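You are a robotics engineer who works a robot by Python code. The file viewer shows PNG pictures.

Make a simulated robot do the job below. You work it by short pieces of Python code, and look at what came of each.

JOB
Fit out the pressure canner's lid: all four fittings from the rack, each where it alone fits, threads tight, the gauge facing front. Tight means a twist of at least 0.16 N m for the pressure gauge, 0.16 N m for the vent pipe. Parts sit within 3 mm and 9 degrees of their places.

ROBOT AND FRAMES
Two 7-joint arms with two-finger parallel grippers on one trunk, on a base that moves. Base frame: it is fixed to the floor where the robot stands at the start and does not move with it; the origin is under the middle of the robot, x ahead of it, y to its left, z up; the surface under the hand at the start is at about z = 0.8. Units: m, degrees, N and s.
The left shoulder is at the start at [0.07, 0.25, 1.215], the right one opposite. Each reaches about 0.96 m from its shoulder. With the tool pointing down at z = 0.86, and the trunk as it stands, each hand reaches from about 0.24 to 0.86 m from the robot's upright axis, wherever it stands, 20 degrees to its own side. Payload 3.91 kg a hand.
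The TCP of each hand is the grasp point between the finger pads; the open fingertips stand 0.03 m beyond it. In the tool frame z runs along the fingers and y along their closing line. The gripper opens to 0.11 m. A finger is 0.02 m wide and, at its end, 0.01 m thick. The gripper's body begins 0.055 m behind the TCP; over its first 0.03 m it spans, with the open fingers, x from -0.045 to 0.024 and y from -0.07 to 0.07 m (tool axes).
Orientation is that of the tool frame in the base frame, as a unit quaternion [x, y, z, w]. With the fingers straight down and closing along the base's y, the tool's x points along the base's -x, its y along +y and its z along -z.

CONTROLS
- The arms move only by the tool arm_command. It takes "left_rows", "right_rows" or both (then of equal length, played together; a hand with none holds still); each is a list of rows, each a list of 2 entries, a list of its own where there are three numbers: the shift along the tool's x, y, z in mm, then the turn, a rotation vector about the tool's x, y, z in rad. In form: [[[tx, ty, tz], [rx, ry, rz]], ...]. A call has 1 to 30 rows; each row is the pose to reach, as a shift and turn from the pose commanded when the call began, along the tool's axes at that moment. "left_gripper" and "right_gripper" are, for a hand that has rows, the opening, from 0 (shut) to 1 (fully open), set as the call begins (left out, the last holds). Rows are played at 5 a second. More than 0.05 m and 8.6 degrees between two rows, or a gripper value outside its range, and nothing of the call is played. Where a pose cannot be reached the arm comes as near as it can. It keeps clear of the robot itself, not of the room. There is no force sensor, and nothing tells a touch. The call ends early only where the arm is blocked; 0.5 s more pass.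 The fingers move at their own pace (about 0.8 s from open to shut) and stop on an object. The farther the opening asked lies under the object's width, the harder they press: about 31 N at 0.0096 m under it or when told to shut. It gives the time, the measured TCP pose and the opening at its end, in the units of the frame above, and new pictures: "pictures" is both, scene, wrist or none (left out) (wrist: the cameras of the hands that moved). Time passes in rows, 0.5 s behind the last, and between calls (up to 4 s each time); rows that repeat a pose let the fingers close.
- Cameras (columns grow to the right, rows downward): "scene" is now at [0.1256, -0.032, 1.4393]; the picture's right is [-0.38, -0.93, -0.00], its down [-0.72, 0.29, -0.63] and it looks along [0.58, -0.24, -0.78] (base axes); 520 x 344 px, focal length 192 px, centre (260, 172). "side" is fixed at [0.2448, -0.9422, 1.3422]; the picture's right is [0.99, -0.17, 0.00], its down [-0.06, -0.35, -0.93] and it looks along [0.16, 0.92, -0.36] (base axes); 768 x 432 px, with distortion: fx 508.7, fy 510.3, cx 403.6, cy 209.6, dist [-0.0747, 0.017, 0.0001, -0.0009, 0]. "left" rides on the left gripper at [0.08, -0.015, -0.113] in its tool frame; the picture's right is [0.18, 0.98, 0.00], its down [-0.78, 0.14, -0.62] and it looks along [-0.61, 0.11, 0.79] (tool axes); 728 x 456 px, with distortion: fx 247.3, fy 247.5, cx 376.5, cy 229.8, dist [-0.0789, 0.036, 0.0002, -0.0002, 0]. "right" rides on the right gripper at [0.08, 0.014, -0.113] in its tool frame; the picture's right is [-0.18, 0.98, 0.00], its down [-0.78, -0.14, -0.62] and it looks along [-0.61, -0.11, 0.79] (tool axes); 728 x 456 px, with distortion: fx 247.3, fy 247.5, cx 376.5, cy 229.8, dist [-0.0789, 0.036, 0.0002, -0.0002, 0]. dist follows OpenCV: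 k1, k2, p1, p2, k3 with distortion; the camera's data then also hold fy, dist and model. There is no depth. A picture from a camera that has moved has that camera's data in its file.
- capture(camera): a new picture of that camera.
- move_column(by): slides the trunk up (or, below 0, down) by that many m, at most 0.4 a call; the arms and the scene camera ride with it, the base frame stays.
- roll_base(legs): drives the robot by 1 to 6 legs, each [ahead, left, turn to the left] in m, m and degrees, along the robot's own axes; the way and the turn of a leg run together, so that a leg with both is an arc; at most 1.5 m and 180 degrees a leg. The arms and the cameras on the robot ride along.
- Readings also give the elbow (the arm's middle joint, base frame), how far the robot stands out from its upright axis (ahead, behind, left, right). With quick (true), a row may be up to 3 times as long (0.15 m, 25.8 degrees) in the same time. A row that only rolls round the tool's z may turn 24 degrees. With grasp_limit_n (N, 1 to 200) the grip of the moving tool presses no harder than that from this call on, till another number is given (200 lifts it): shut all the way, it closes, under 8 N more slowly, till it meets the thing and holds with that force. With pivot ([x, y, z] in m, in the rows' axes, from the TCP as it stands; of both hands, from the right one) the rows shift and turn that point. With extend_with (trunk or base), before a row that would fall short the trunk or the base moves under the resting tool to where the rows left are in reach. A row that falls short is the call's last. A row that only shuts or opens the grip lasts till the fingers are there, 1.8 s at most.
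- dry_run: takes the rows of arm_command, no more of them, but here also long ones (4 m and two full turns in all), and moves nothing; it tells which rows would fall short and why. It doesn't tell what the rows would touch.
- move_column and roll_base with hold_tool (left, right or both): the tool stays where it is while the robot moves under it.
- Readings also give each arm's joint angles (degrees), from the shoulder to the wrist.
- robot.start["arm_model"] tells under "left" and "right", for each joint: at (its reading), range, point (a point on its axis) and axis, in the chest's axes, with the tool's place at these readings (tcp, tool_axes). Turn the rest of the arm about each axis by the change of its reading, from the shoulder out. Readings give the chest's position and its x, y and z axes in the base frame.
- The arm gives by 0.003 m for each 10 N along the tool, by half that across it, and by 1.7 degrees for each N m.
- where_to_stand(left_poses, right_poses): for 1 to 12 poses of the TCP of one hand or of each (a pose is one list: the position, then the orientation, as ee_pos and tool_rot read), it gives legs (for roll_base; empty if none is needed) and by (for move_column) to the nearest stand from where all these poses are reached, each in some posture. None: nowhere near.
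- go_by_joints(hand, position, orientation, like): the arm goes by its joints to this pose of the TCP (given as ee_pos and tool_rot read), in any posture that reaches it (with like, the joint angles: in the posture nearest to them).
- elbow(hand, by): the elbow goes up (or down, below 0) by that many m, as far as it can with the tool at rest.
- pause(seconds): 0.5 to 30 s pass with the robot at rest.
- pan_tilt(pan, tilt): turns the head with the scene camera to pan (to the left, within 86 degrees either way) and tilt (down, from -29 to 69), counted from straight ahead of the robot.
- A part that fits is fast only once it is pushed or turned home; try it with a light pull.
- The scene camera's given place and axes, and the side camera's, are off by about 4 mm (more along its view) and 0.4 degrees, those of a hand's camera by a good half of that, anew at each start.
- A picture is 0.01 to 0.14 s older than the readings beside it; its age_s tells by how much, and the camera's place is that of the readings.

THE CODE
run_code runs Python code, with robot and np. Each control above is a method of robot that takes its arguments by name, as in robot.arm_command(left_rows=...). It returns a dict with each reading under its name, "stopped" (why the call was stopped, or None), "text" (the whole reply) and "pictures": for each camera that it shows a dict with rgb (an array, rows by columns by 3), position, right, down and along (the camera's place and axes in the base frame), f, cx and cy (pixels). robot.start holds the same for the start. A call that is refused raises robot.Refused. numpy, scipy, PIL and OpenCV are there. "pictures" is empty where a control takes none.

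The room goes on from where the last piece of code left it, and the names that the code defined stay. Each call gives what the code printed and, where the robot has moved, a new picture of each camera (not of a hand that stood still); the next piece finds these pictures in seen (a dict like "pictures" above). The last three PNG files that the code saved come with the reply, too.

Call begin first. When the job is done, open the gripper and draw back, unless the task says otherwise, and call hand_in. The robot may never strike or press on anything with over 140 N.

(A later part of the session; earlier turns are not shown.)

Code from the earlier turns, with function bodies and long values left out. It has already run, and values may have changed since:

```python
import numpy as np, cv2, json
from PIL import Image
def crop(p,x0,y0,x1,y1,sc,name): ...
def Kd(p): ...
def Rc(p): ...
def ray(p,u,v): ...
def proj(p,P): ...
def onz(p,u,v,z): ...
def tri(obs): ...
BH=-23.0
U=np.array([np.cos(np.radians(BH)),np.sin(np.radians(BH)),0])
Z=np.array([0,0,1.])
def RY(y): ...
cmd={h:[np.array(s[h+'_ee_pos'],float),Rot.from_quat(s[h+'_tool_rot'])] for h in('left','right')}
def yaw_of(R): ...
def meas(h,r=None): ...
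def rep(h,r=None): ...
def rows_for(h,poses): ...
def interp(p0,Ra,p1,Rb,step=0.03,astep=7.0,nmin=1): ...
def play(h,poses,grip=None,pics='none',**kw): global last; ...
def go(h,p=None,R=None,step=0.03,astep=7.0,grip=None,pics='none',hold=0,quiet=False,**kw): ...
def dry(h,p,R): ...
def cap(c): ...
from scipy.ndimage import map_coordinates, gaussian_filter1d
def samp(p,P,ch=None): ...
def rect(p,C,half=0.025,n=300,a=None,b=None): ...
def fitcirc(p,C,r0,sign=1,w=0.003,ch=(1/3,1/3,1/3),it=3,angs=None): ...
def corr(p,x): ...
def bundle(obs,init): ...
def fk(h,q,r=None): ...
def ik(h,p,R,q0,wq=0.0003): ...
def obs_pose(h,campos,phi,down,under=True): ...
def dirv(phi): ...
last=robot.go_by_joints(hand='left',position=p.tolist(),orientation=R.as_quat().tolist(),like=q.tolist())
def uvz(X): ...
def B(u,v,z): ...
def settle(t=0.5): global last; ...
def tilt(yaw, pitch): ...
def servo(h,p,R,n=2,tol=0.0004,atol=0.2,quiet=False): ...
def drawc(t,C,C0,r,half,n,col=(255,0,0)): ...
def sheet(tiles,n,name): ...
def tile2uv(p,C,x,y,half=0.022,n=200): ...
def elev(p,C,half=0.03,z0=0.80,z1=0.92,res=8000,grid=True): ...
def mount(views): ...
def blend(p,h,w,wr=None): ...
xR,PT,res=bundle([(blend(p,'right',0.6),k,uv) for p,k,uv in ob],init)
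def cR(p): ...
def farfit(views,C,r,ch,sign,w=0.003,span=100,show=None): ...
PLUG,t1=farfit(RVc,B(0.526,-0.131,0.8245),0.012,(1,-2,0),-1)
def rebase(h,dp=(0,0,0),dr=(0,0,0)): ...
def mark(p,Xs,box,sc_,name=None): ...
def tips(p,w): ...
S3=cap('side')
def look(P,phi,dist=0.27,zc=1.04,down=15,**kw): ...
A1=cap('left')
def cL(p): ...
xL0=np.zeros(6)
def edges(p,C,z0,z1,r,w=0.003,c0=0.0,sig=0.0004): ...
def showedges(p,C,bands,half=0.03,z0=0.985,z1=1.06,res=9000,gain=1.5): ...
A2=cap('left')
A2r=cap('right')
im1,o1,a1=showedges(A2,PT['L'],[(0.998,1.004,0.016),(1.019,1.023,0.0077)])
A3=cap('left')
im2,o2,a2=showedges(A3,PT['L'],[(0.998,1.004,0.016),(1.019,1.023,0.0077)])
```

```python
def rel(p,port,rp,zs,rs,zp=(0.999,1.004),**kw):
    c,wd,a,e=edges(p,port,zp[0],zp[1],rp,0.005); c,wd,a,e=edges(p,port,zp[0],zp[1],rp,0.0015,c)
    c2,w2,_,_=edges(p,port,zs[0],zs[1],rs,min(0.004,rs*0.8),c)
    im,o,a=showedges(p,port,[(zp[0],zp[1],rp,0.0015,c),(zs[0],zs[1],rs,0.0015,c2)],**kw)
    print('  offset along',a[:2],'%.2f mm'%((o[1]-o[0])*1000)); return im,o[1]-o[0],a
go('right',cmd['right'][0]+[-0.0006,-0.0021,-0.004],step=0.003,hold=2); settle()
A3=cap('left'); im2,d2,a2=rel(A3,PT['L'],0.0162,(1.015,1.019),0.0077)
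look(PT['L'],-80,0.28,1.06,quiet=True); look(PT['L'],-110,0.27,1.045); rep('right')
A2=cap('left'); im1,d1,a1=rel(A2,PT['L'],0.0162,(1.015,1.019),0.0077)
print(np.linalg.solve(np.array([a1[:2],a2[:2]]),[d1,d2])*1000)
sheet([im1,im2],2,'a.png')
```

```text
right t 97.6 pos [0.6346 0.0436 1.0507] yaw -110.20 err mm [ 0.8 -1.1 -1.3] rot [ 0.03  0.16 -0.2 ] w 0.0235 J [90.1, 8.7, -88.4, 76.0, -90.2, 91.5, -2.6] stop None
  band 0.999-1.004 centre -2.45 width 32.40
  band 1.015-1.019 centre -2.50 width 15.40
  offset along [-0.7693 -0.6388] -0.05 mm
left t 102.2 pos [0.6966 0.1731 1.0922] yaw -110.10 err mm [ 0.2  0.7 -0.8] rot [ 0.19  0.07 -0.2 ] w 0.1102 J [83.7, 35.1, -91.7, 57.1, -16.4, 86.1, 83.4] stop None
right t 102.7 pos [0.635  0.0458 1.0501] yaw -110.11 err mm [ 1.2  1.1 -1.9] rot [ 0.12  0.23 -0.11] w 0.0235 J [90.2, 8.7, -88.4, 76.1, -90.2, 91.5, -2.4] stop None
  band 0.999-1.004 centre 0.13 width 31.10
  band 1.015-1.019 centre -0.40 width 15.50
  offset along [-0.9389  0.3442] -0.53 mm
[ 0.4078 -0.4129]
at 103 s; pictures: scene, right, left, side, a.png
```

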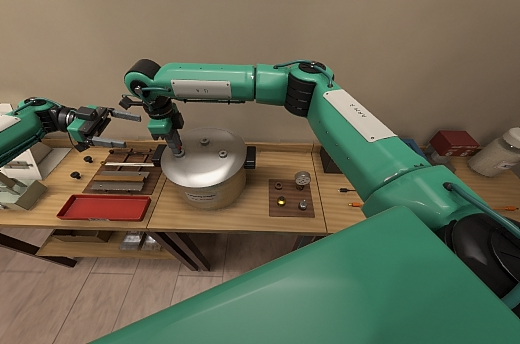

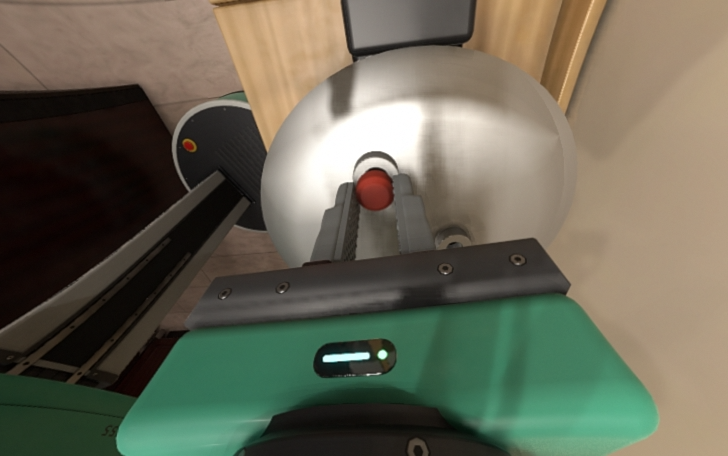

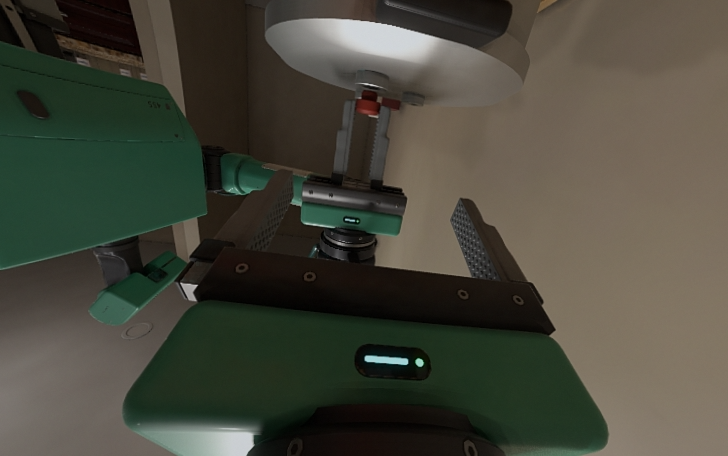

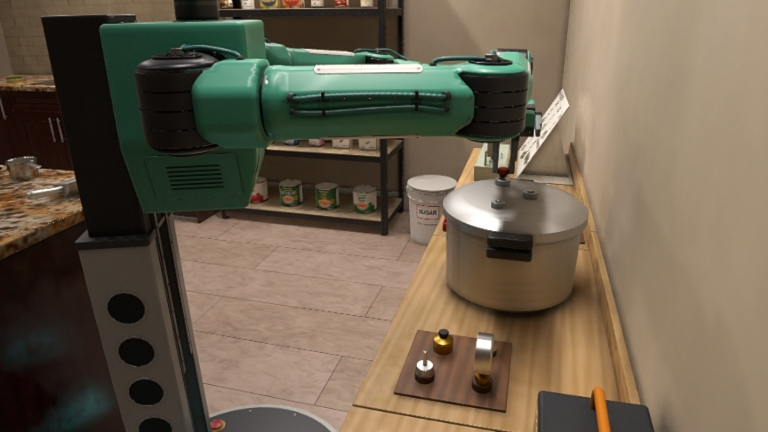

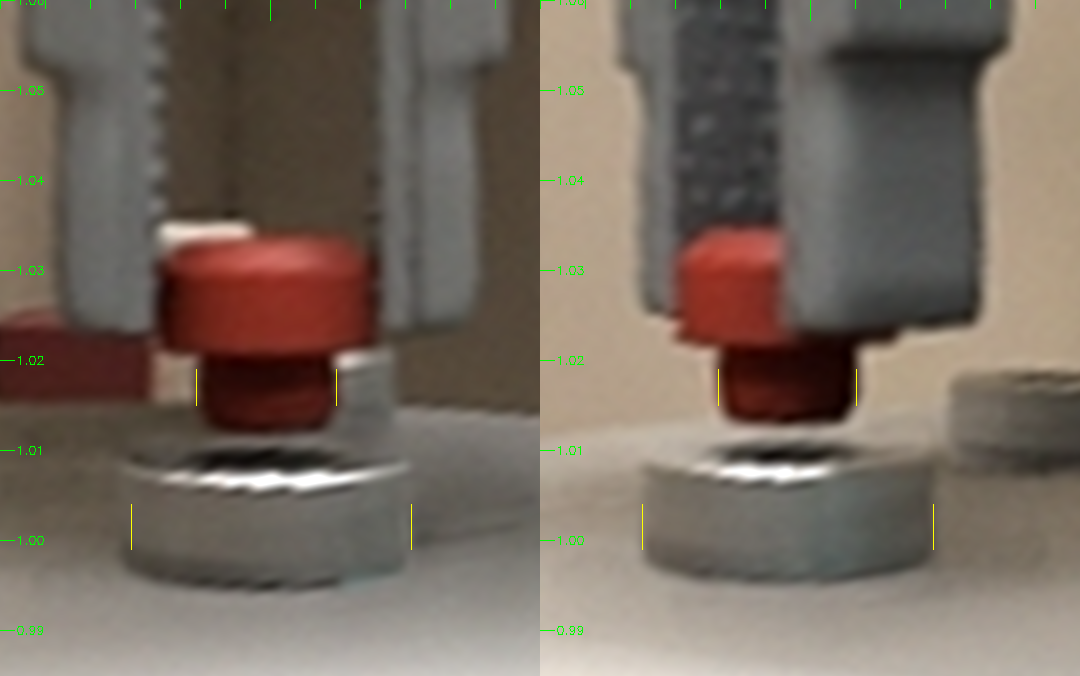

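```python
def view(p,C,half=0.025,z0=0.99,z1=1.05,res=8000,gain=1.5):
    q=dict(p); q['rgb']=np.clip(p['rgb'].astype(float)*gain,0,255).astype(np.uint8); return elev(q,C,half,z0,z1,res)
def capL(ref):
    p=cap('left'); q=dict(ref); q['rgb']=p['rgb']; return q
T=[]
xy=cmd['right'][0][:2].copy()
for z in (1.046,1.043,1.040,1.038,1.036,1.034):
    go('right',np.r_[xy,z],step=0.0015,hold=1,grasp_limit_n=200,grip=0.0); T.append(view(capL(A2),PT['L']))
sheet(T,3,'a.png')
```

```text
right t 103.9 pos [0.6343 0.0444 1.0458] yaw -110.20 err mm [ 0.5 -0.3 -0.2] rot [-0.07  0.09 -0.2 ] w 0.0233 J [89.9, 8.6, -88.6, 76.1, -90.6, 91.2, -2.4] stop None
right t 104.8 pos [0.6346 0.044  1.046 ] yaw -110.20 err mm [ 0.8 -0.7  3. ] rot [-0.07  0.09 -0.2 ] w 0.0233 J [89.7, 8.6, -88.7, 76.0, -90.7, 91.1, -2.5] stop None
right t 105.5 pos [0.6344 0.0453 1.0425] yaw -110.20 err mm [0.6 0.6 2.5] rot [-0.07  0.09 -0.2 ] w 0.0233 J [89.6, 8.6, -88.8, 75.9, -90.8, 91.0, -2.5] stop None
right t 106.2 pos [0.6339 0.0445 1.0434] yaw -110.11 err mm [ 0.1 -0.2  5.4] rot [ 0.13 -0.19 -0.11] w 0.0233 J [89.5, 8.8, -88.8, 76.4, -91.1, 90.6, -2.3] stop None
right t 107.0 pos [0.6345 0.0447 1.0394] yaw -110.11 err mm [ 0.7 -0.   3.4] rot [ 0.    0.   -0.11] w 0.0233 J [89.4, 8.7, -88.9, 76.1, -91.1, 90.6, -2.4] stop None
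right t 107.6 pos [0.635  0.0439 1.0391] yaw -110.11 err mm [ 1.2 -0.8  5.1] rot [-0.09 -0.07 -0.11] w 0.0233 J [89.3, 8.6, -89.0, 76.1, -91.2, 90.5, -2.4] stop None
at 108 s; pictures: scene, right, side, a.png
```

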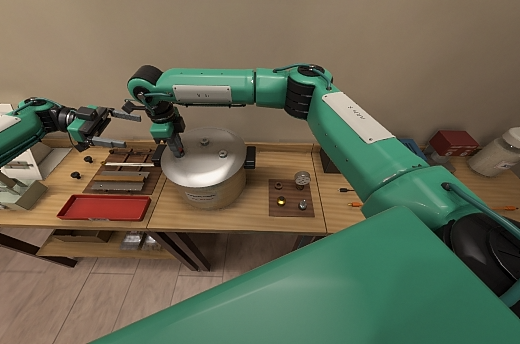

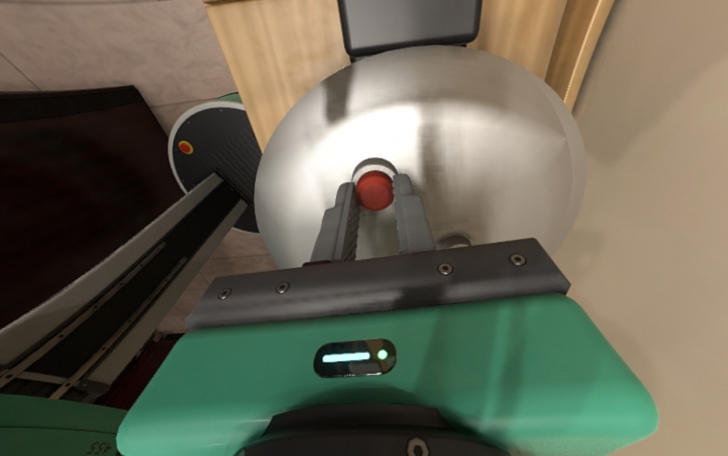

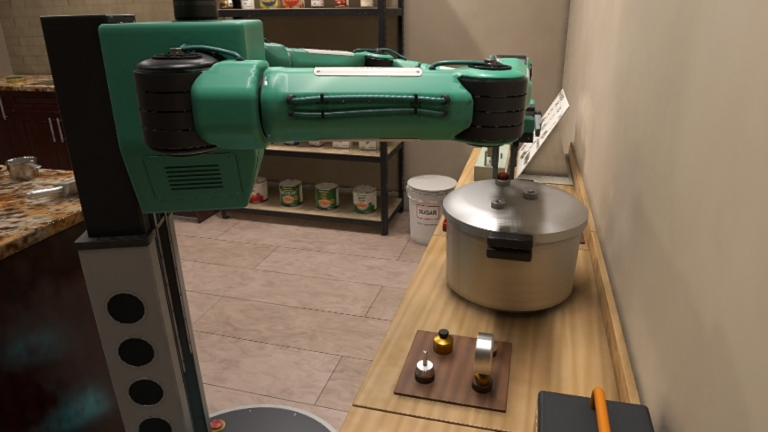

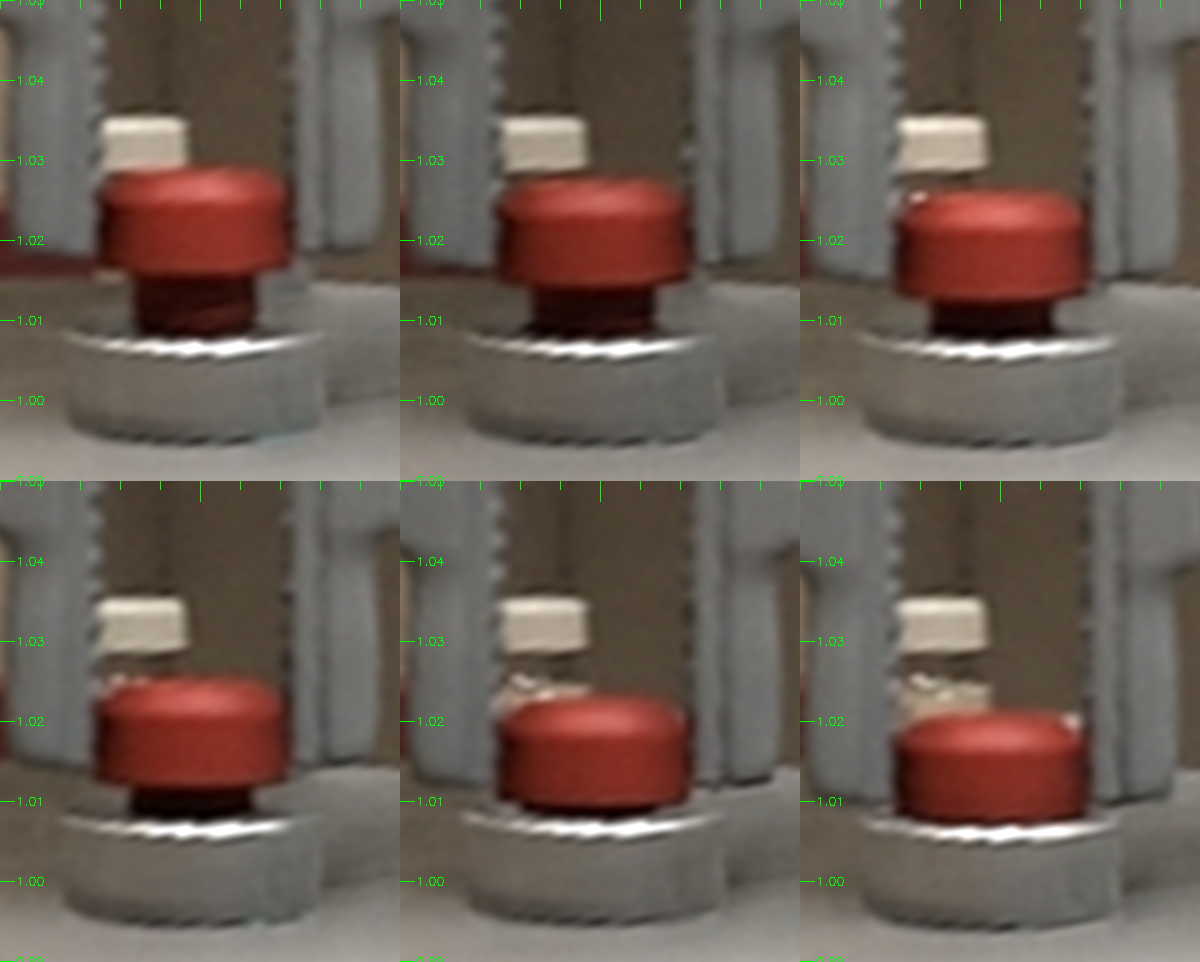

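```python
T=[]
for z in (1.032,1.030,1.028):
    go('right',np.r_[xy,z],step=0.001,hold=2); T.append(view(capL(A2),PT['L']))
sheet(T,3,'a.png')
```

```text
right t 108.7 pos [0.635  0.0439 1.0391] yaw -110.04 err mm [ 1.2 -0.8  7.1] rot [-0.03 -0.16 -0.04] w 0.0233 J [89.2, 8.7, -89.0, 76.2, -91.3, 90.4, -2.4] stop None
right t 109.8 pos [0.635  0.0439 1.0391] yaw -110.04 err mm [ 1.2 -0.8  9.1] rot [ 0.13 -0.19 -0.04] w 0.0233 J [89.2, 8.7, -89.0, 76.1, -91.3, 90.4, -2.5] stop None
right t 110.9 pos [0.635  0.0439 1.039 ] yaw -110.20 err mm [ 1.2 -0.8 11. ] rot [ 0.04 -0.25 -0.2 ] w 0.0233 J [89.2, 8.6, -89.0, 75.8, -91.3, 90.4, -2.6] stop None
at 111 s; pictures: scene, side, a.png
```

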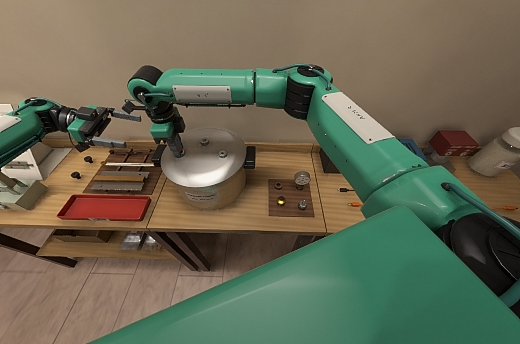

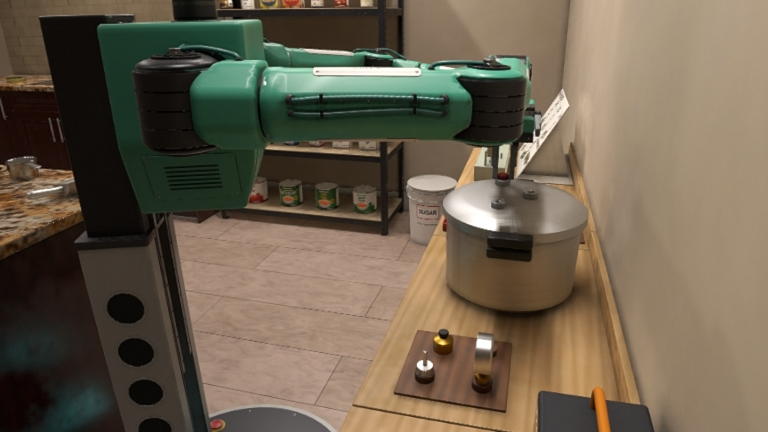

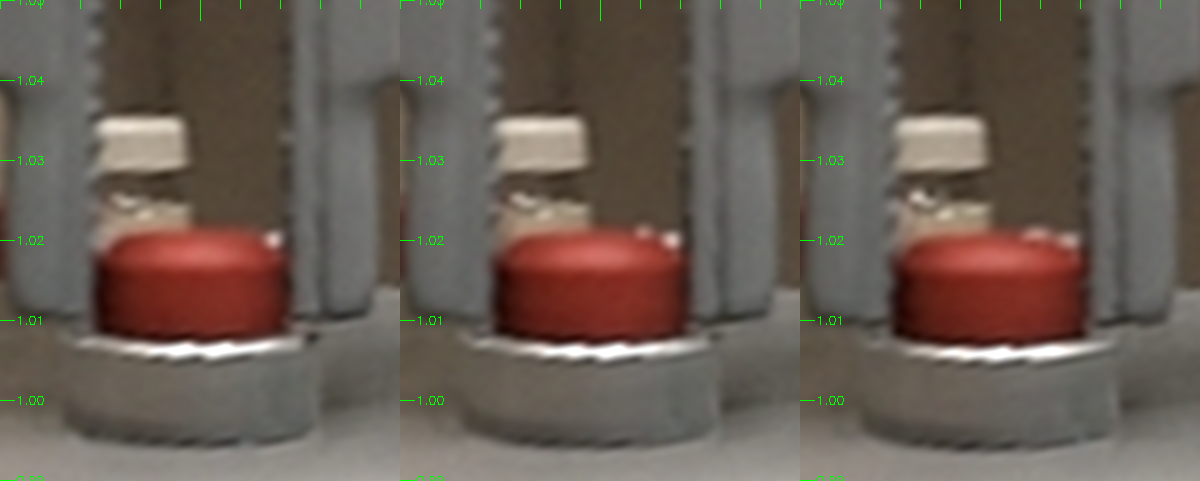

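```python
T=[]
for z in (1.039,1.0412,1.032,1.039):
    go('right',np.r_[xy,z],step=0.002,hold=1); T.append(view(capL(A2),PT['L']))
go('right',grip=0.42,hold=4)
go('right',np.r_[xy,1.12],step=0.015); T.append(view(capL(A2),PT['L']))
sheet(T,3,'a.png')
```

```text
right t 112.4 pos [0.6352 0.044  1.0391] yaw -110.11 err mm [ 1.4 -0.7  0.1] rot [ 0.03  0.16 -0.11] w 0.0233 J [89.3, 8.6, -89.0, 76.2, -91.1, 90.7, -2.4] stop None
right t 113.1 pos [0.6352 0.0441 1.0391] yaw -110.11 err mm [ 1.4 -0.6 -2.1] rot [-0.04  0.25 -0.11] w 0.0233 J [89.4, 8.6, -89.0, 76.2, -91.0, 90.7, -2.3] stop None
right t 114.4 pos [0.6351 0.044  1.0391] yaw -110.20 err mm [ 1.3 -0.7  7.1] rot [-0.03 -0.16 -0.2 ] w 0.0233 J [89.2, 8.6, -89.0, 75.9, -91.2, 90.5, -2.5] stop None
right t 115.5 pos [0.6352 0.044  1.0391] yaw -110.04 err mm [ 1.4 -0.7  0.1] rot [-0.07  0.09 -0.04] w 0.0233 J [89.3, 8.6, -89.0, 76.1, -91.1, 90.7, -2.4] stop None
right t 116.9 pos [0.6345 0.0448 1.0376] yaw -110.04 err mm [ 0.7  0.1 -1.4] rot [-0.2   0.28 -0.04] w 0.0465 J [89.3, 8.6, -89.1, 76.1, -91.1, 90.6, -2.4] stop None
right t 118.7 pos [0.6342 0.0435 1.1194] yaw -110.04 err mm [ 0.4 -1.2 -0.6] rot [-0.2   0.28 -0.04] w 0.0465 J [95.1, 8.2, -85.4, 75.0, -86.6, 96.5, -2.7] stop None
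at 119 s; pictures: scene, right, side, a.png
```

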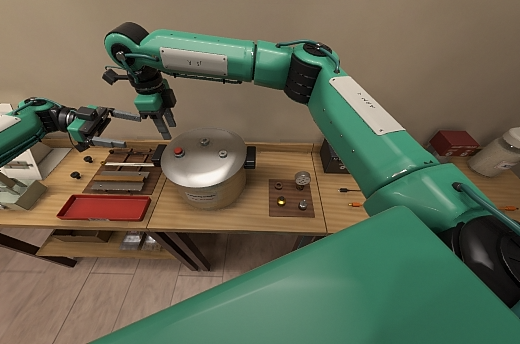

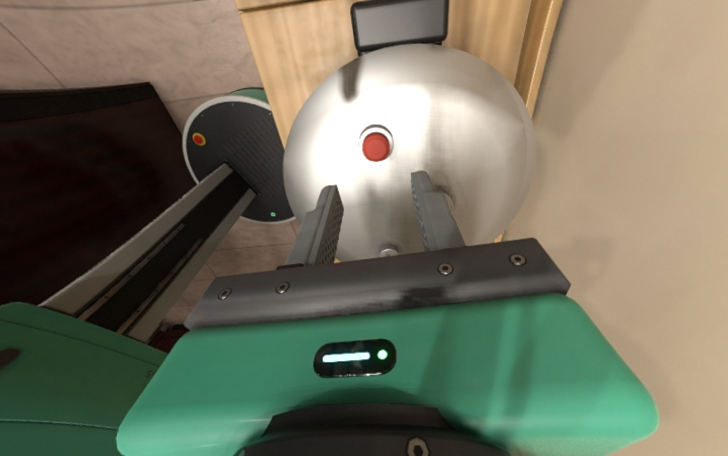

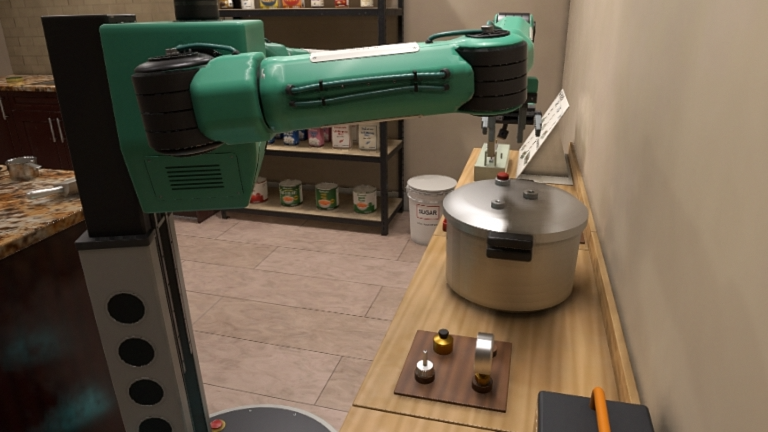

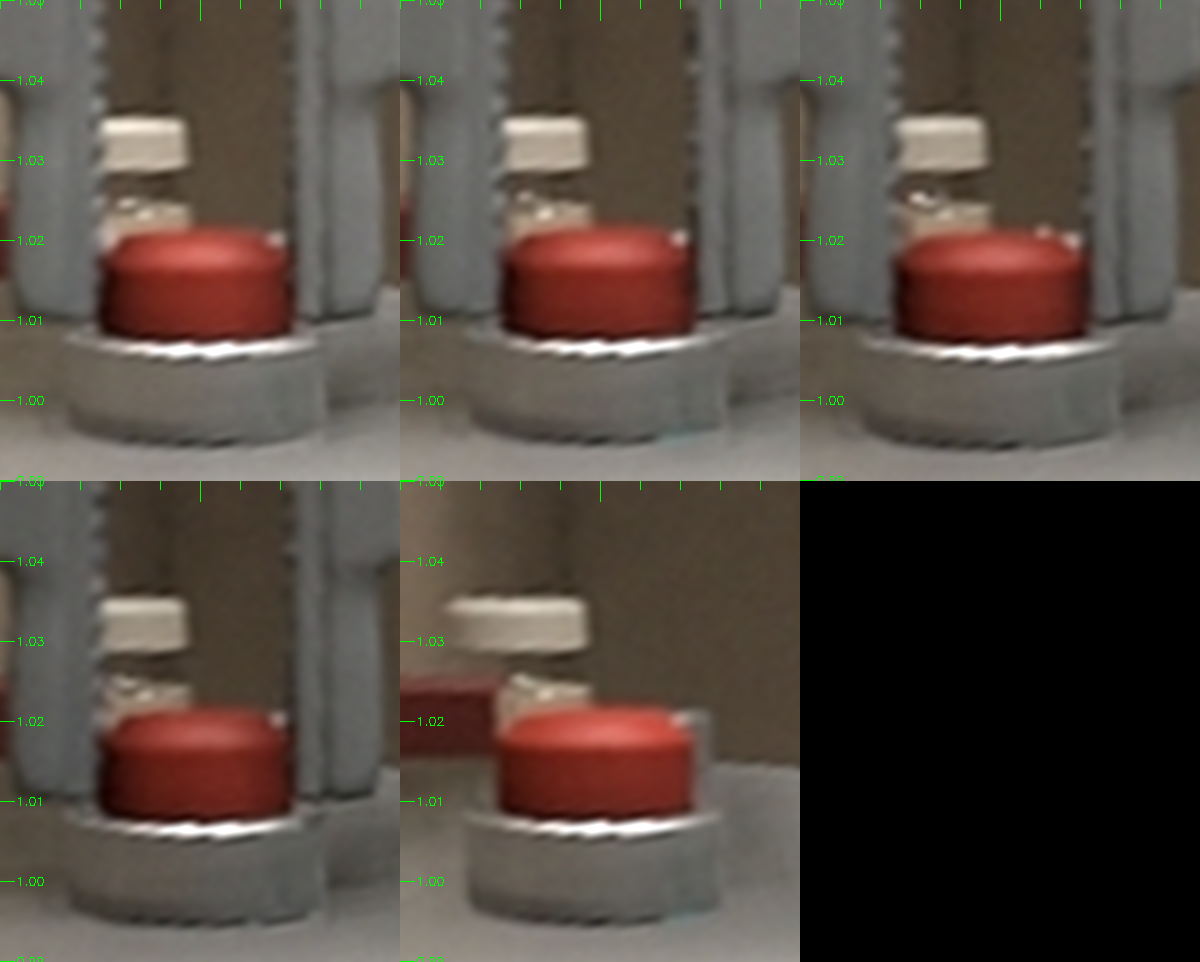

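```python
rebase('right',(0.5,-0.2,-1.0),(0,0,-0.1))
VENT=np.array([0.3890,-0.3141,0.8304])
go('right',B(0.55,0.08,1.13),-70,quiet=True)
go('right',np.r_[VENT[:2],1.08],BH,quiet=True)
go('right',np.r_[VENT[:2],0.90],BH,hold=2); settle(); G1=cap('right')
go('right',np.r_[VENT[:2],0.872],BH,step=0.01,hold=2); settle(); G2=cap('right')
X,t=farfit([cR(G1),cR(G2)],VENT,0.013,(-0.5,0,1.5),-1,w=0.002)
mark(cR(G2),[VENT,PT['tip']]+tips(G2,last['right_gripper_width']),(300,120,460,260),6,'a.png')
```

```text
right t 125.9 pos [ 0.3884 -0.3158  0.8999] yaw -22.96 err mm [-0.6 -1.7 -0.1] rot [0.02 0.11 0.04] w 0.0465 J [70.5, 72.3, -94.3, 132.2, -110.3, 77.2, -94.5] stop None
right t 127.5 pos [ 0.3889 -0.3144  0.8709] yaw -22.96 err mm [-0.1 -0.3 -1.1] rot [0.02 0.11 0.04] w 0.0465 J [67.4, 71.0, -95.7, 130.1, -113.8, 74.5, -94.2] stop None
[ 0.4794 -0.1381  0.8304] d 26.70 e 0.09
[ 0.4785 -0.1376  0.8304] d 26.30 e 0.06
-> [ 0.3918 -0.3172  0.8183] [ 0.4846 -0.1389  0.8183] [[0.2, 0.0], [-0.3, -0.0]]
at 128 s; pictures: scene, right, side, a.png
```

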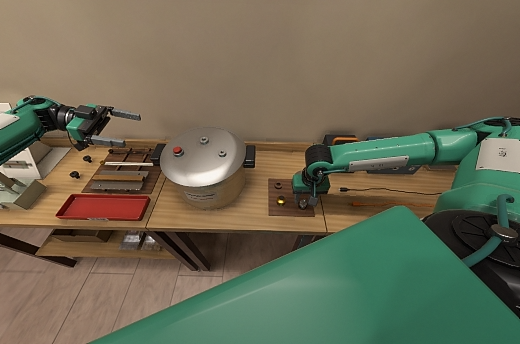

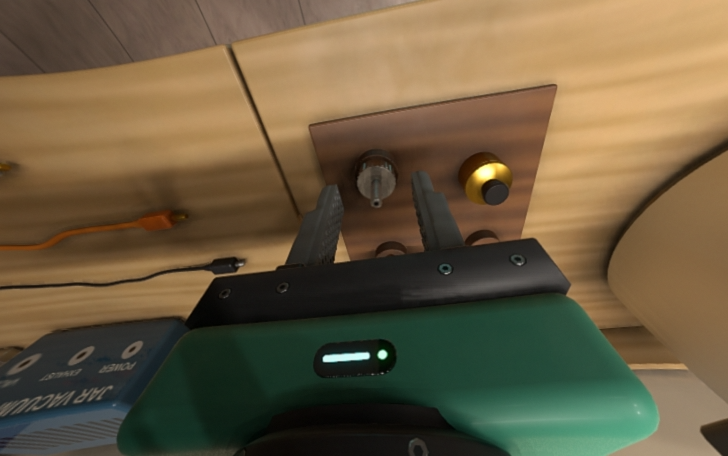

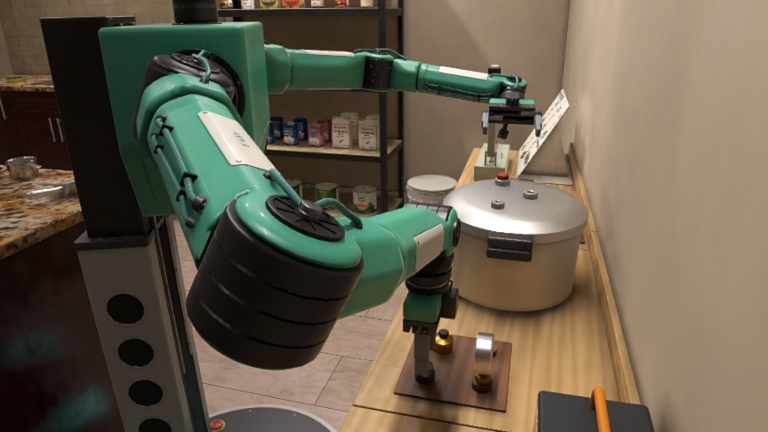

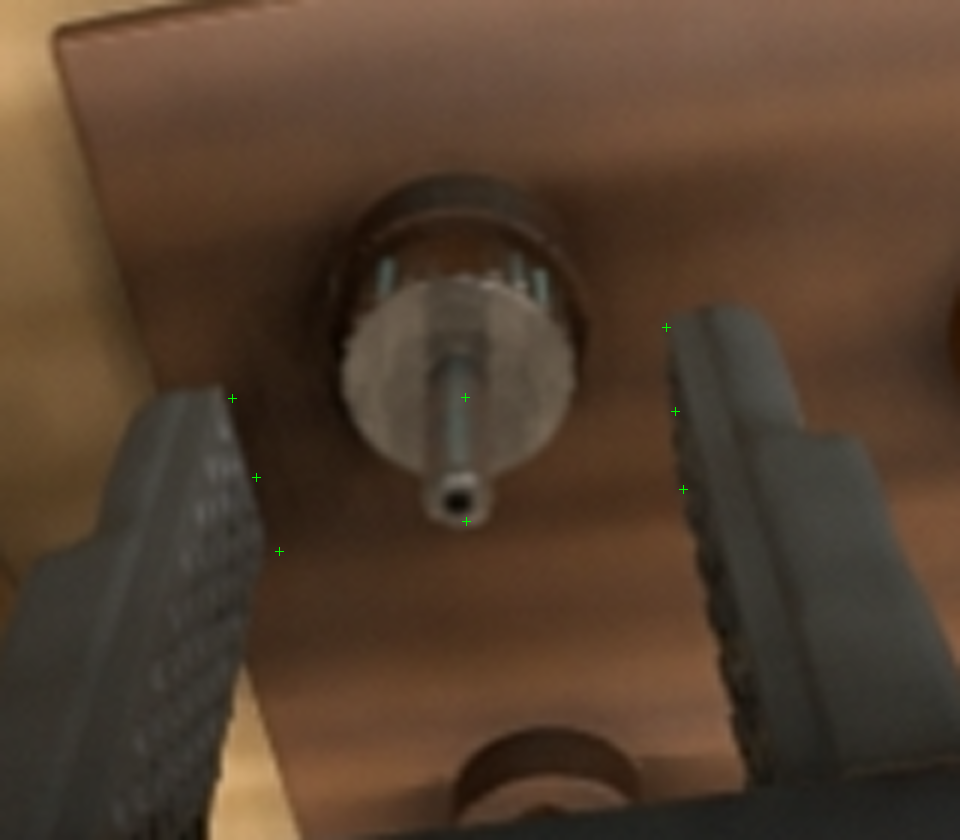

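```python
gxy=(VENT-0.0004*U)[:2]
go('right',np.r_[gxy,0.851],BH,step=0.007,hold=2)
go('right',grip=0.0,hold=7,grasp_limit_n=10)
go('right',grip=0.0,hold=3,grasp_limit_n=200)
go('right',np.r_[gxy,0.856],step=0.002)
go('right',np.r_[gxy,0.875],step=0.004)
S3=cap('side')
go('right',np.r_[gxy,0.95],step=0.02)
crop(S3,380,300,520,410,7,'a.png')
```

```text
right t 129.3 pos [ 0.3902 -0.3139  0.8505] yaw -22.96 err mm [ 1.6  0.  -0.5] rot [0.02 0.11 0.04] w 0.0465 J [65.4, 69.9, -96.6, 128.5, -116.2, 72.6, -93.8] stop None
right t 132.5 pos [ 0.3902 -0.3154  0.8509] yaw -22.96 err mm [ 1.6 -1.5 -0.1] rot [0.05 0.22 0.04] w 0.0252 J [65.4, 70.0, -96.5, 128.5, -116.0, 72.6, -93.9] stop None
right t 133.4 pos [ 0.3902 -0.3154  0.8509] yaw -22.96 err mm [ 1.6 -1.5 -0.1] rot [0.18 0.31 0.04] w 0.0246 J [65.4, 70.0, -96.5, 128.5, -115.9, 72.6, -94.0] stop None
right t 134.3 pos [ 0.3897 -0.3129  0.8557] yaw -22.96 err mm [ 1.1  1.  -0.3] rot [0.18 0.31 0.04] w 0.0246 J [65.7, 70.1, -96.2, 128.9, -115.4, 73.1, -94.0] stop None
right t 135.6 pos [ 0.39   -0.3148  0.8753] yaw -22.96 err mm [ 1.4 -0.9  0.3] rot [0.18 0.31 0.04] w 0.0246 J [67.2, 71.0, -94.9, 130.3, -113.3, 75.0, -94.3] stop None
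right t 136.8 pos [ 0.389  -0.3146  0.9494] yaw -22.96 err mm [ 0.4 -0.7 -0.6] rot [0.18 0.31 0.04] w 0.0246 J [75.0, 73.7, -90.4, 134.9, -103.5, 82.4, -94.9] stop None
at 137 s; pictures: scene, right, side, a.png
```

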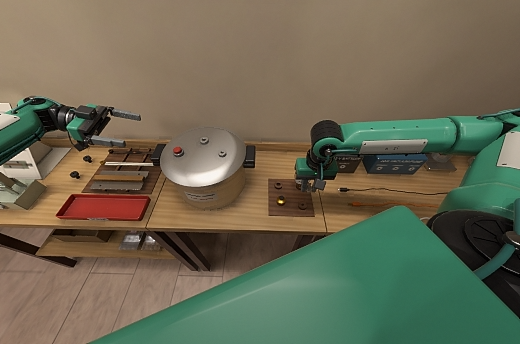

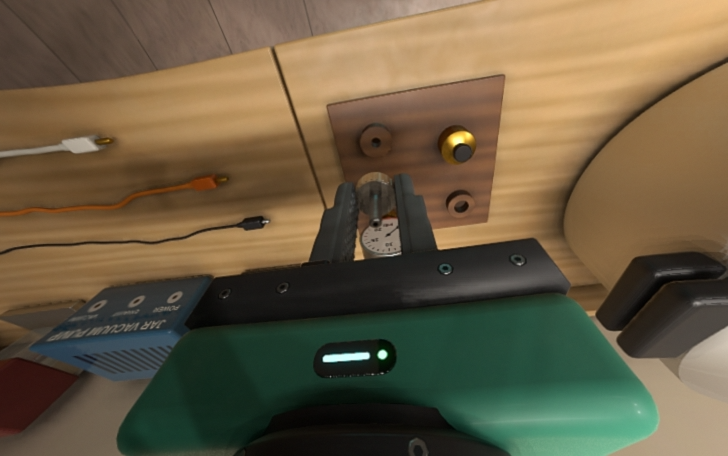

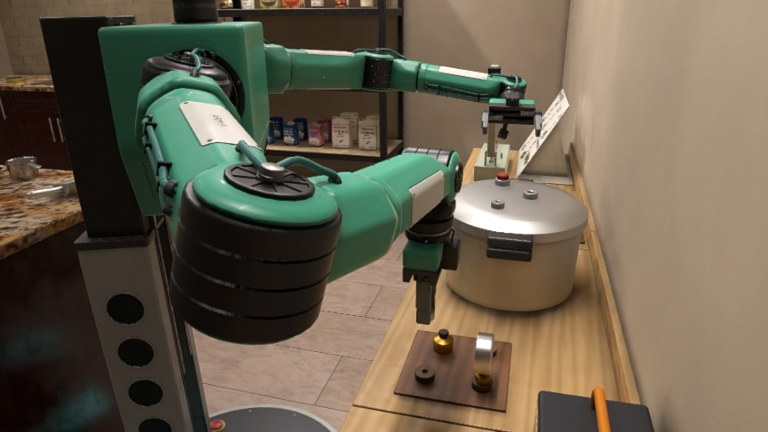

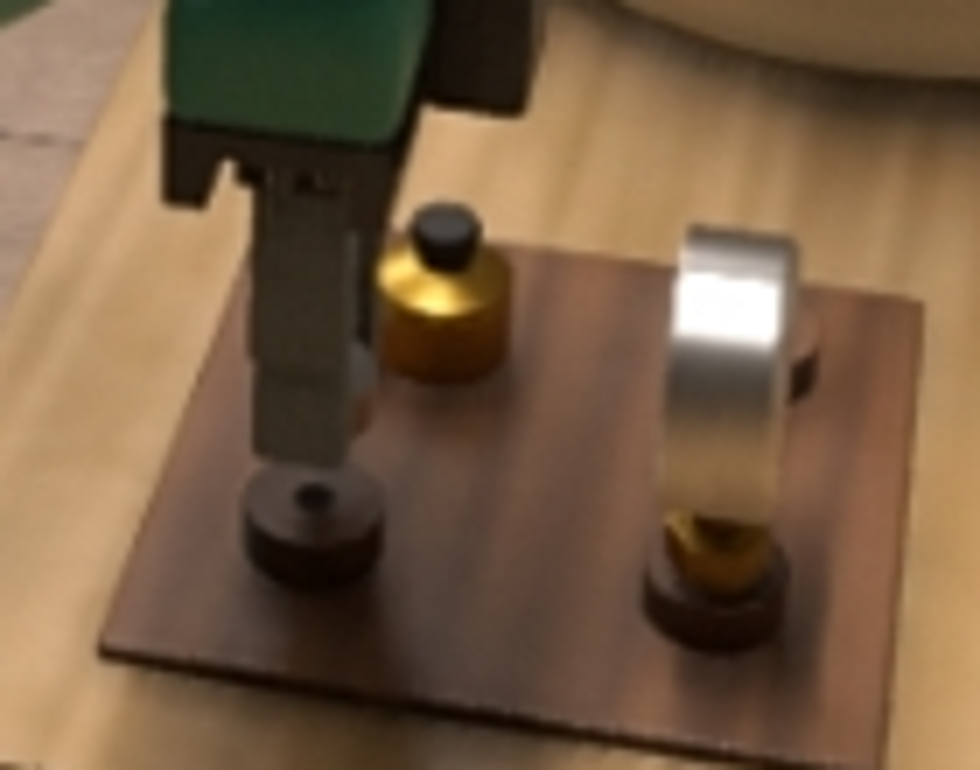

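```python
go('right',np.r_[gxy,1.12],BH,quiet=True)
go('right',np.r_[PT['R'][:2],1.12],0,quiet=True)
go('right',np.r_[PT['R'][:2],1.062],30,step=0.015,hold=2)
look(PT['R'],-95,0.29,1.06,quiet=True); look(PT['R'],-95,0.27,1.05)
A1=cap('left')
Image.fromarray(view(A1,PT['R'],0.05,0.985,1.08,9000)).save('a.png')
for phi in (-50,-40):
    p,R=obs_pose('left',np.r_[(PT['R']-0.27*dirv(phi))[:2],1.05],phi,15); print(dry('left',p,R))
```

```text
right t 143.6 pos [ 0.5769 -0.0838  1.0608] yaw 30.38 err mm [ 0.1  0.7 -1.2] rot [-0.08 -0.14  0.38] w 0.0246 J [87.0, 28.8, -82.1, 99.8, -91.9, 96.7, -139.6] stop None
left t 146.8 pos [0.6033 0.054  1.0991] yaw -95.01 err mm [-0.6  0.2  1.1] rot [ 0.07 -0.04  0.02] w 0.1102 J [84.8, 43.7, -93.8, 95.2, -19.1, 42.9, 95.7] stop None
every row is in reach
every row is in reach
at 147 s; pictures: scene, right, left, side, a.png
```

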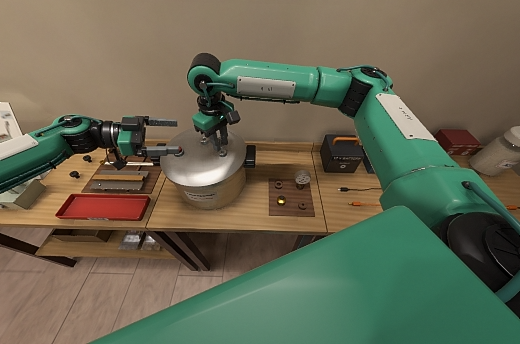

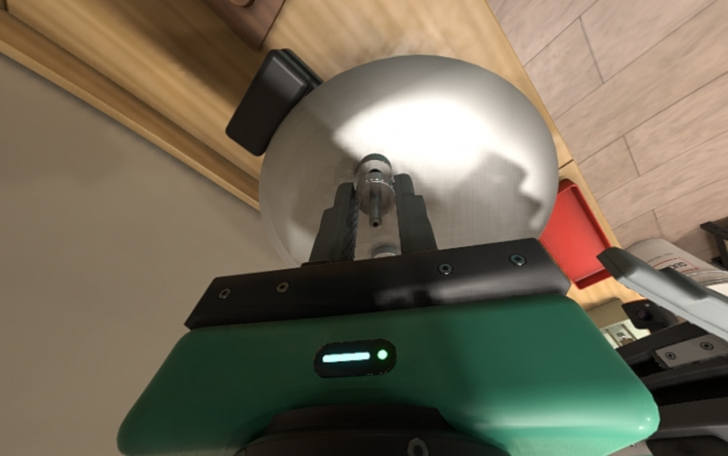

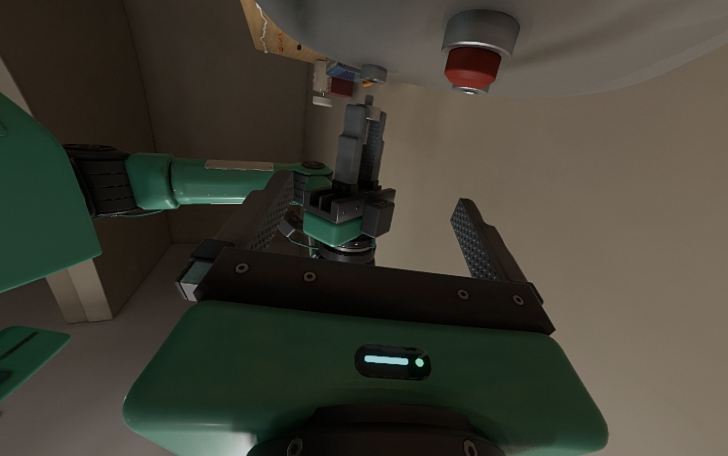

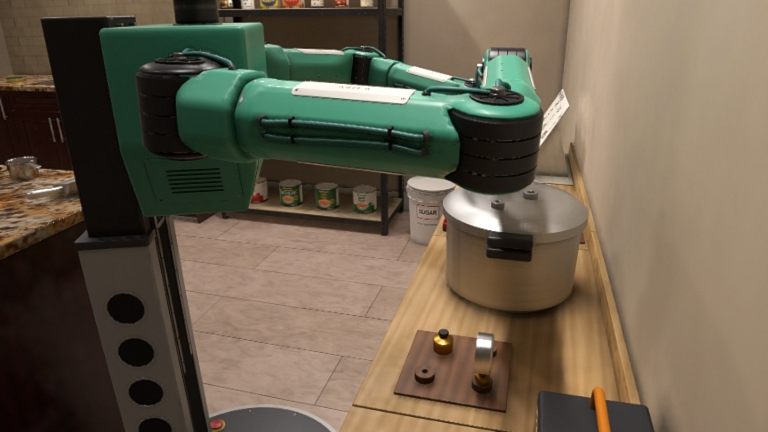

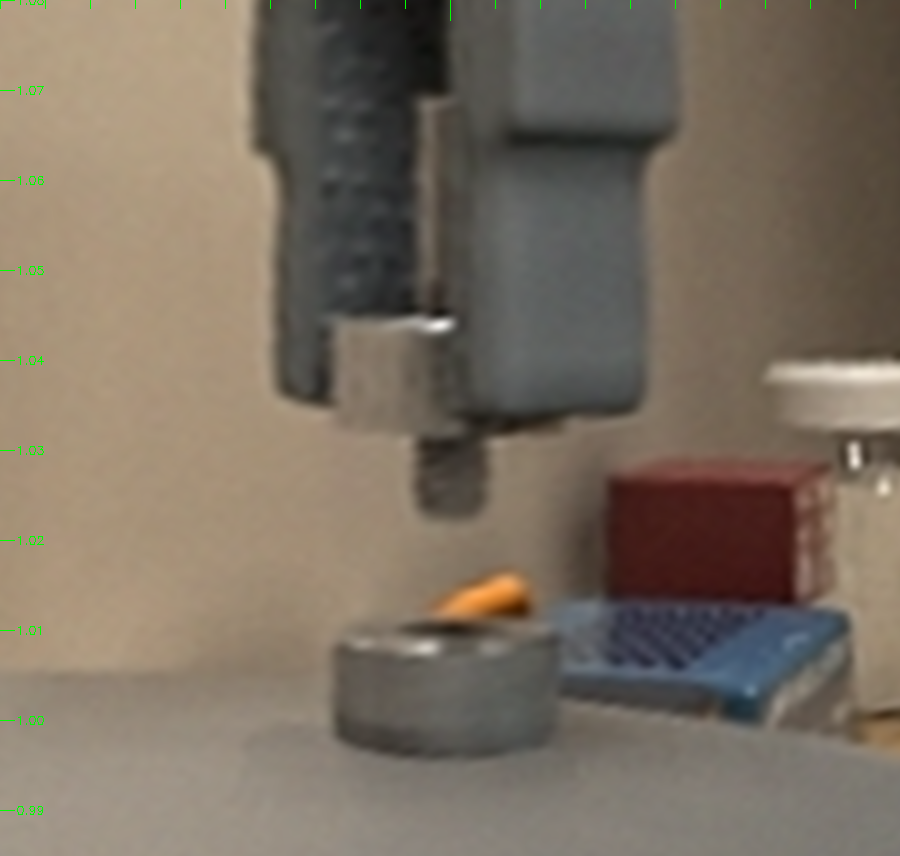

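```python
def roll(h,p,y0,y1,z1=None,step=12,off=None,**kw):
    n=int(np.ceil(abs(y1-y0)/step)); p=np.array(p,float); z1=p[2] if z1 is None else z1; ps=[]
    for i in range(1,n+1):
        y=y0+(y1-y0)*i/n; P=np.r_[p[:2],p[2]+(z1-p[2])*i/n]
        if off is not None: P=P-RY(y).apply([off[0],off[1],0])
        ps.append((P,RY(y)))
    return play(h,ps+[ps[-1]]*kw.pop('hold',1),**kw)
def runout(ref,port,rp,p,yaws,zs,rs):
    T=[];D=[];y0=yaws[0]
    for y in yaws:
        if y!=y0: roll('right',p,y0,y,step=8)
        y0=y; im,d,a=rel(capL(ref),port,rp,zs,rs,half=0.02,z0=0.995,z1=1.075,res=7000); T.append(im); D.append(d); rep('right')
    A=np.array([[1,a@RY(y).apply([1,0,0]),a@RY(y).apply([0,1,0])] for y in yaws]); x=np.linalg.lstsq(A,np.array(D),rcond=None)[0]
    print('centre offset, tool x, tool y (mm)',x*1000,'res',(A@x-D)*1000); return T,x,a
pR=cmd['right'][0].copy()
T,x,a=runout(A1,PT['R'],0.0126,pR,[30,-5,-50,-95,-140,-185,-230,-260],(1.025,1.029),0.004)
sheet(T,4,'a.png')
```

```text
band 0.999-1.004 centre -0.45 width 25.10
  band 1.025-1.029 centre 0.10 width 8.10
  offset along [-0.9964  0.0843] 0.55 mm
right t 147.3 pos [ 0.577  -0.0839  1.061 ] yaw 30.13 err mm [ 0.2  0.6 -1. ] rot [-0.08 -0.14  0.13] w 0.0246 J [87.0, 28.8, -82.1, 99.7, -91.9, 96.7, -139.6] stop None
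  band 0.999-1.004 centre -0.42 width 25.10
  band 1.025-1.029 centre 0.50 width 8.10
  offset along [-0.9964  0.0843] 0.92 mm
right t 148.9 pos [ 0.5744 -0.0851  1.0624] yaw -5.04 err mm [-2.4 -0.6  0.4] rot [-0.11  0.   -0.04] w 0.0246 J [86.5, 28.8, -81.5, 99.8, -92.1, 97.1, -104.4] stop None
  band 0.999-1.004 centre -0.37 width 25.10
  band 1.025-1.029 centre 0.53 width 8.10
  offset along [-0.9964  0.0843] 0.90 mm
right t 150.4 pos [ 0.5746 -0.085   1.0623] yaw -50.05 err mm [-2.2 -0.5  0.3] rot [ 0.15  0.31 -0.05] w 0.0246 J [85.9, 28.7, -80.7, 99.6, -92.3, 97.6, -59.6] stop None
  band 0.999-1.004 centre -0.52 width 25.10
  band 1.025-1.029 centre -0.02 width 8.10
  offset along [-0.9964  0.0843] 0.50 mm
right t 151.9 pos [ 0.5748 -0.0853  1.0622] yaw -94.94 err mm [-2.  -0.8  0.2] rot [ 0.15 -0.33  0.06] w 0.0246 J [85.4, 28.8, -80.5, 99.9, -93.2, 97.5, -14.6] stop None
  band 0.999-1.004 centre -0.42 width 25.05
  band 1.025-1.029 centre 0.30 width 7.85
  offset along [-0.9964  0.0843] 0.72 mm
right t 153.4 pos [ 0.5749 -0.0852  1.0628] yaw -140.01 err mm [-1.9 -0.7  0.8] rot [ 0.    0.   -0.01] w 0.0246 J [84.7, 28.6, -79.4, 99.7, -93.5, 98.4, 30.3] stop None
  band 0.999-1.004 centre -0.55 width 25.10
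  band 1.025-1.029 centre 0.70 width 8.05
  offset along [-0.9964  0.0843] 1.25 mm
right t 155.0 pos [ 0.5743 -0.0849  1.0626] yaw 174.96 err mm [-2.5 -0.4  0.6] rot [ 0.11 -0.12 -0.04] w 0.0246 J [84.0, 28.6, -79.2, 99.8, -94.1, 98.5, 75.4] stop None
  band 0.999-1.004 centre -0.40 width 25.10
  band 1.025-1.029 centre 0.75 width 8.00
  offset along [-0.9964  0.0843] 1.15 mm
right t 156.6 pos [ 0.5741 -0.0849  1.0624] yaw 130.35 err mm [-2.7 -0.4  0.4] rot [-0.1  -0.21  0.35] w 0.0246 J [83.1, 28.4, -78.0, 100.0, -95.0, 99.4, 120.2] stop None
  band 0.999-1.004 centre -0.47 width 25.15
  band 1.025-1.029 centre 0.08 width 8.00
  offset along [-0.9964  0.0843] 0.55 mm
right t 157.9 pos [ 0.5748 -0.0851  1.0628] yaw 99.98 err mm [-2.  -0.6  0.8] rot [ 0.26 -0.22 -0.02] w 0.0246 J [82.3, 28.3, -76.9, 99.8, -95.4, 100.0, 150.1] stop None
centre offset, tool x, tool y (mm) [ 0.8169 -0.1363  0.0295] res [ 0.1718 -0.2446 -0.2002  0.2877  0.1677 -0.2967 -0.2161  0.3303]
at 158 s; pictures: scene, right, side, a.png
```

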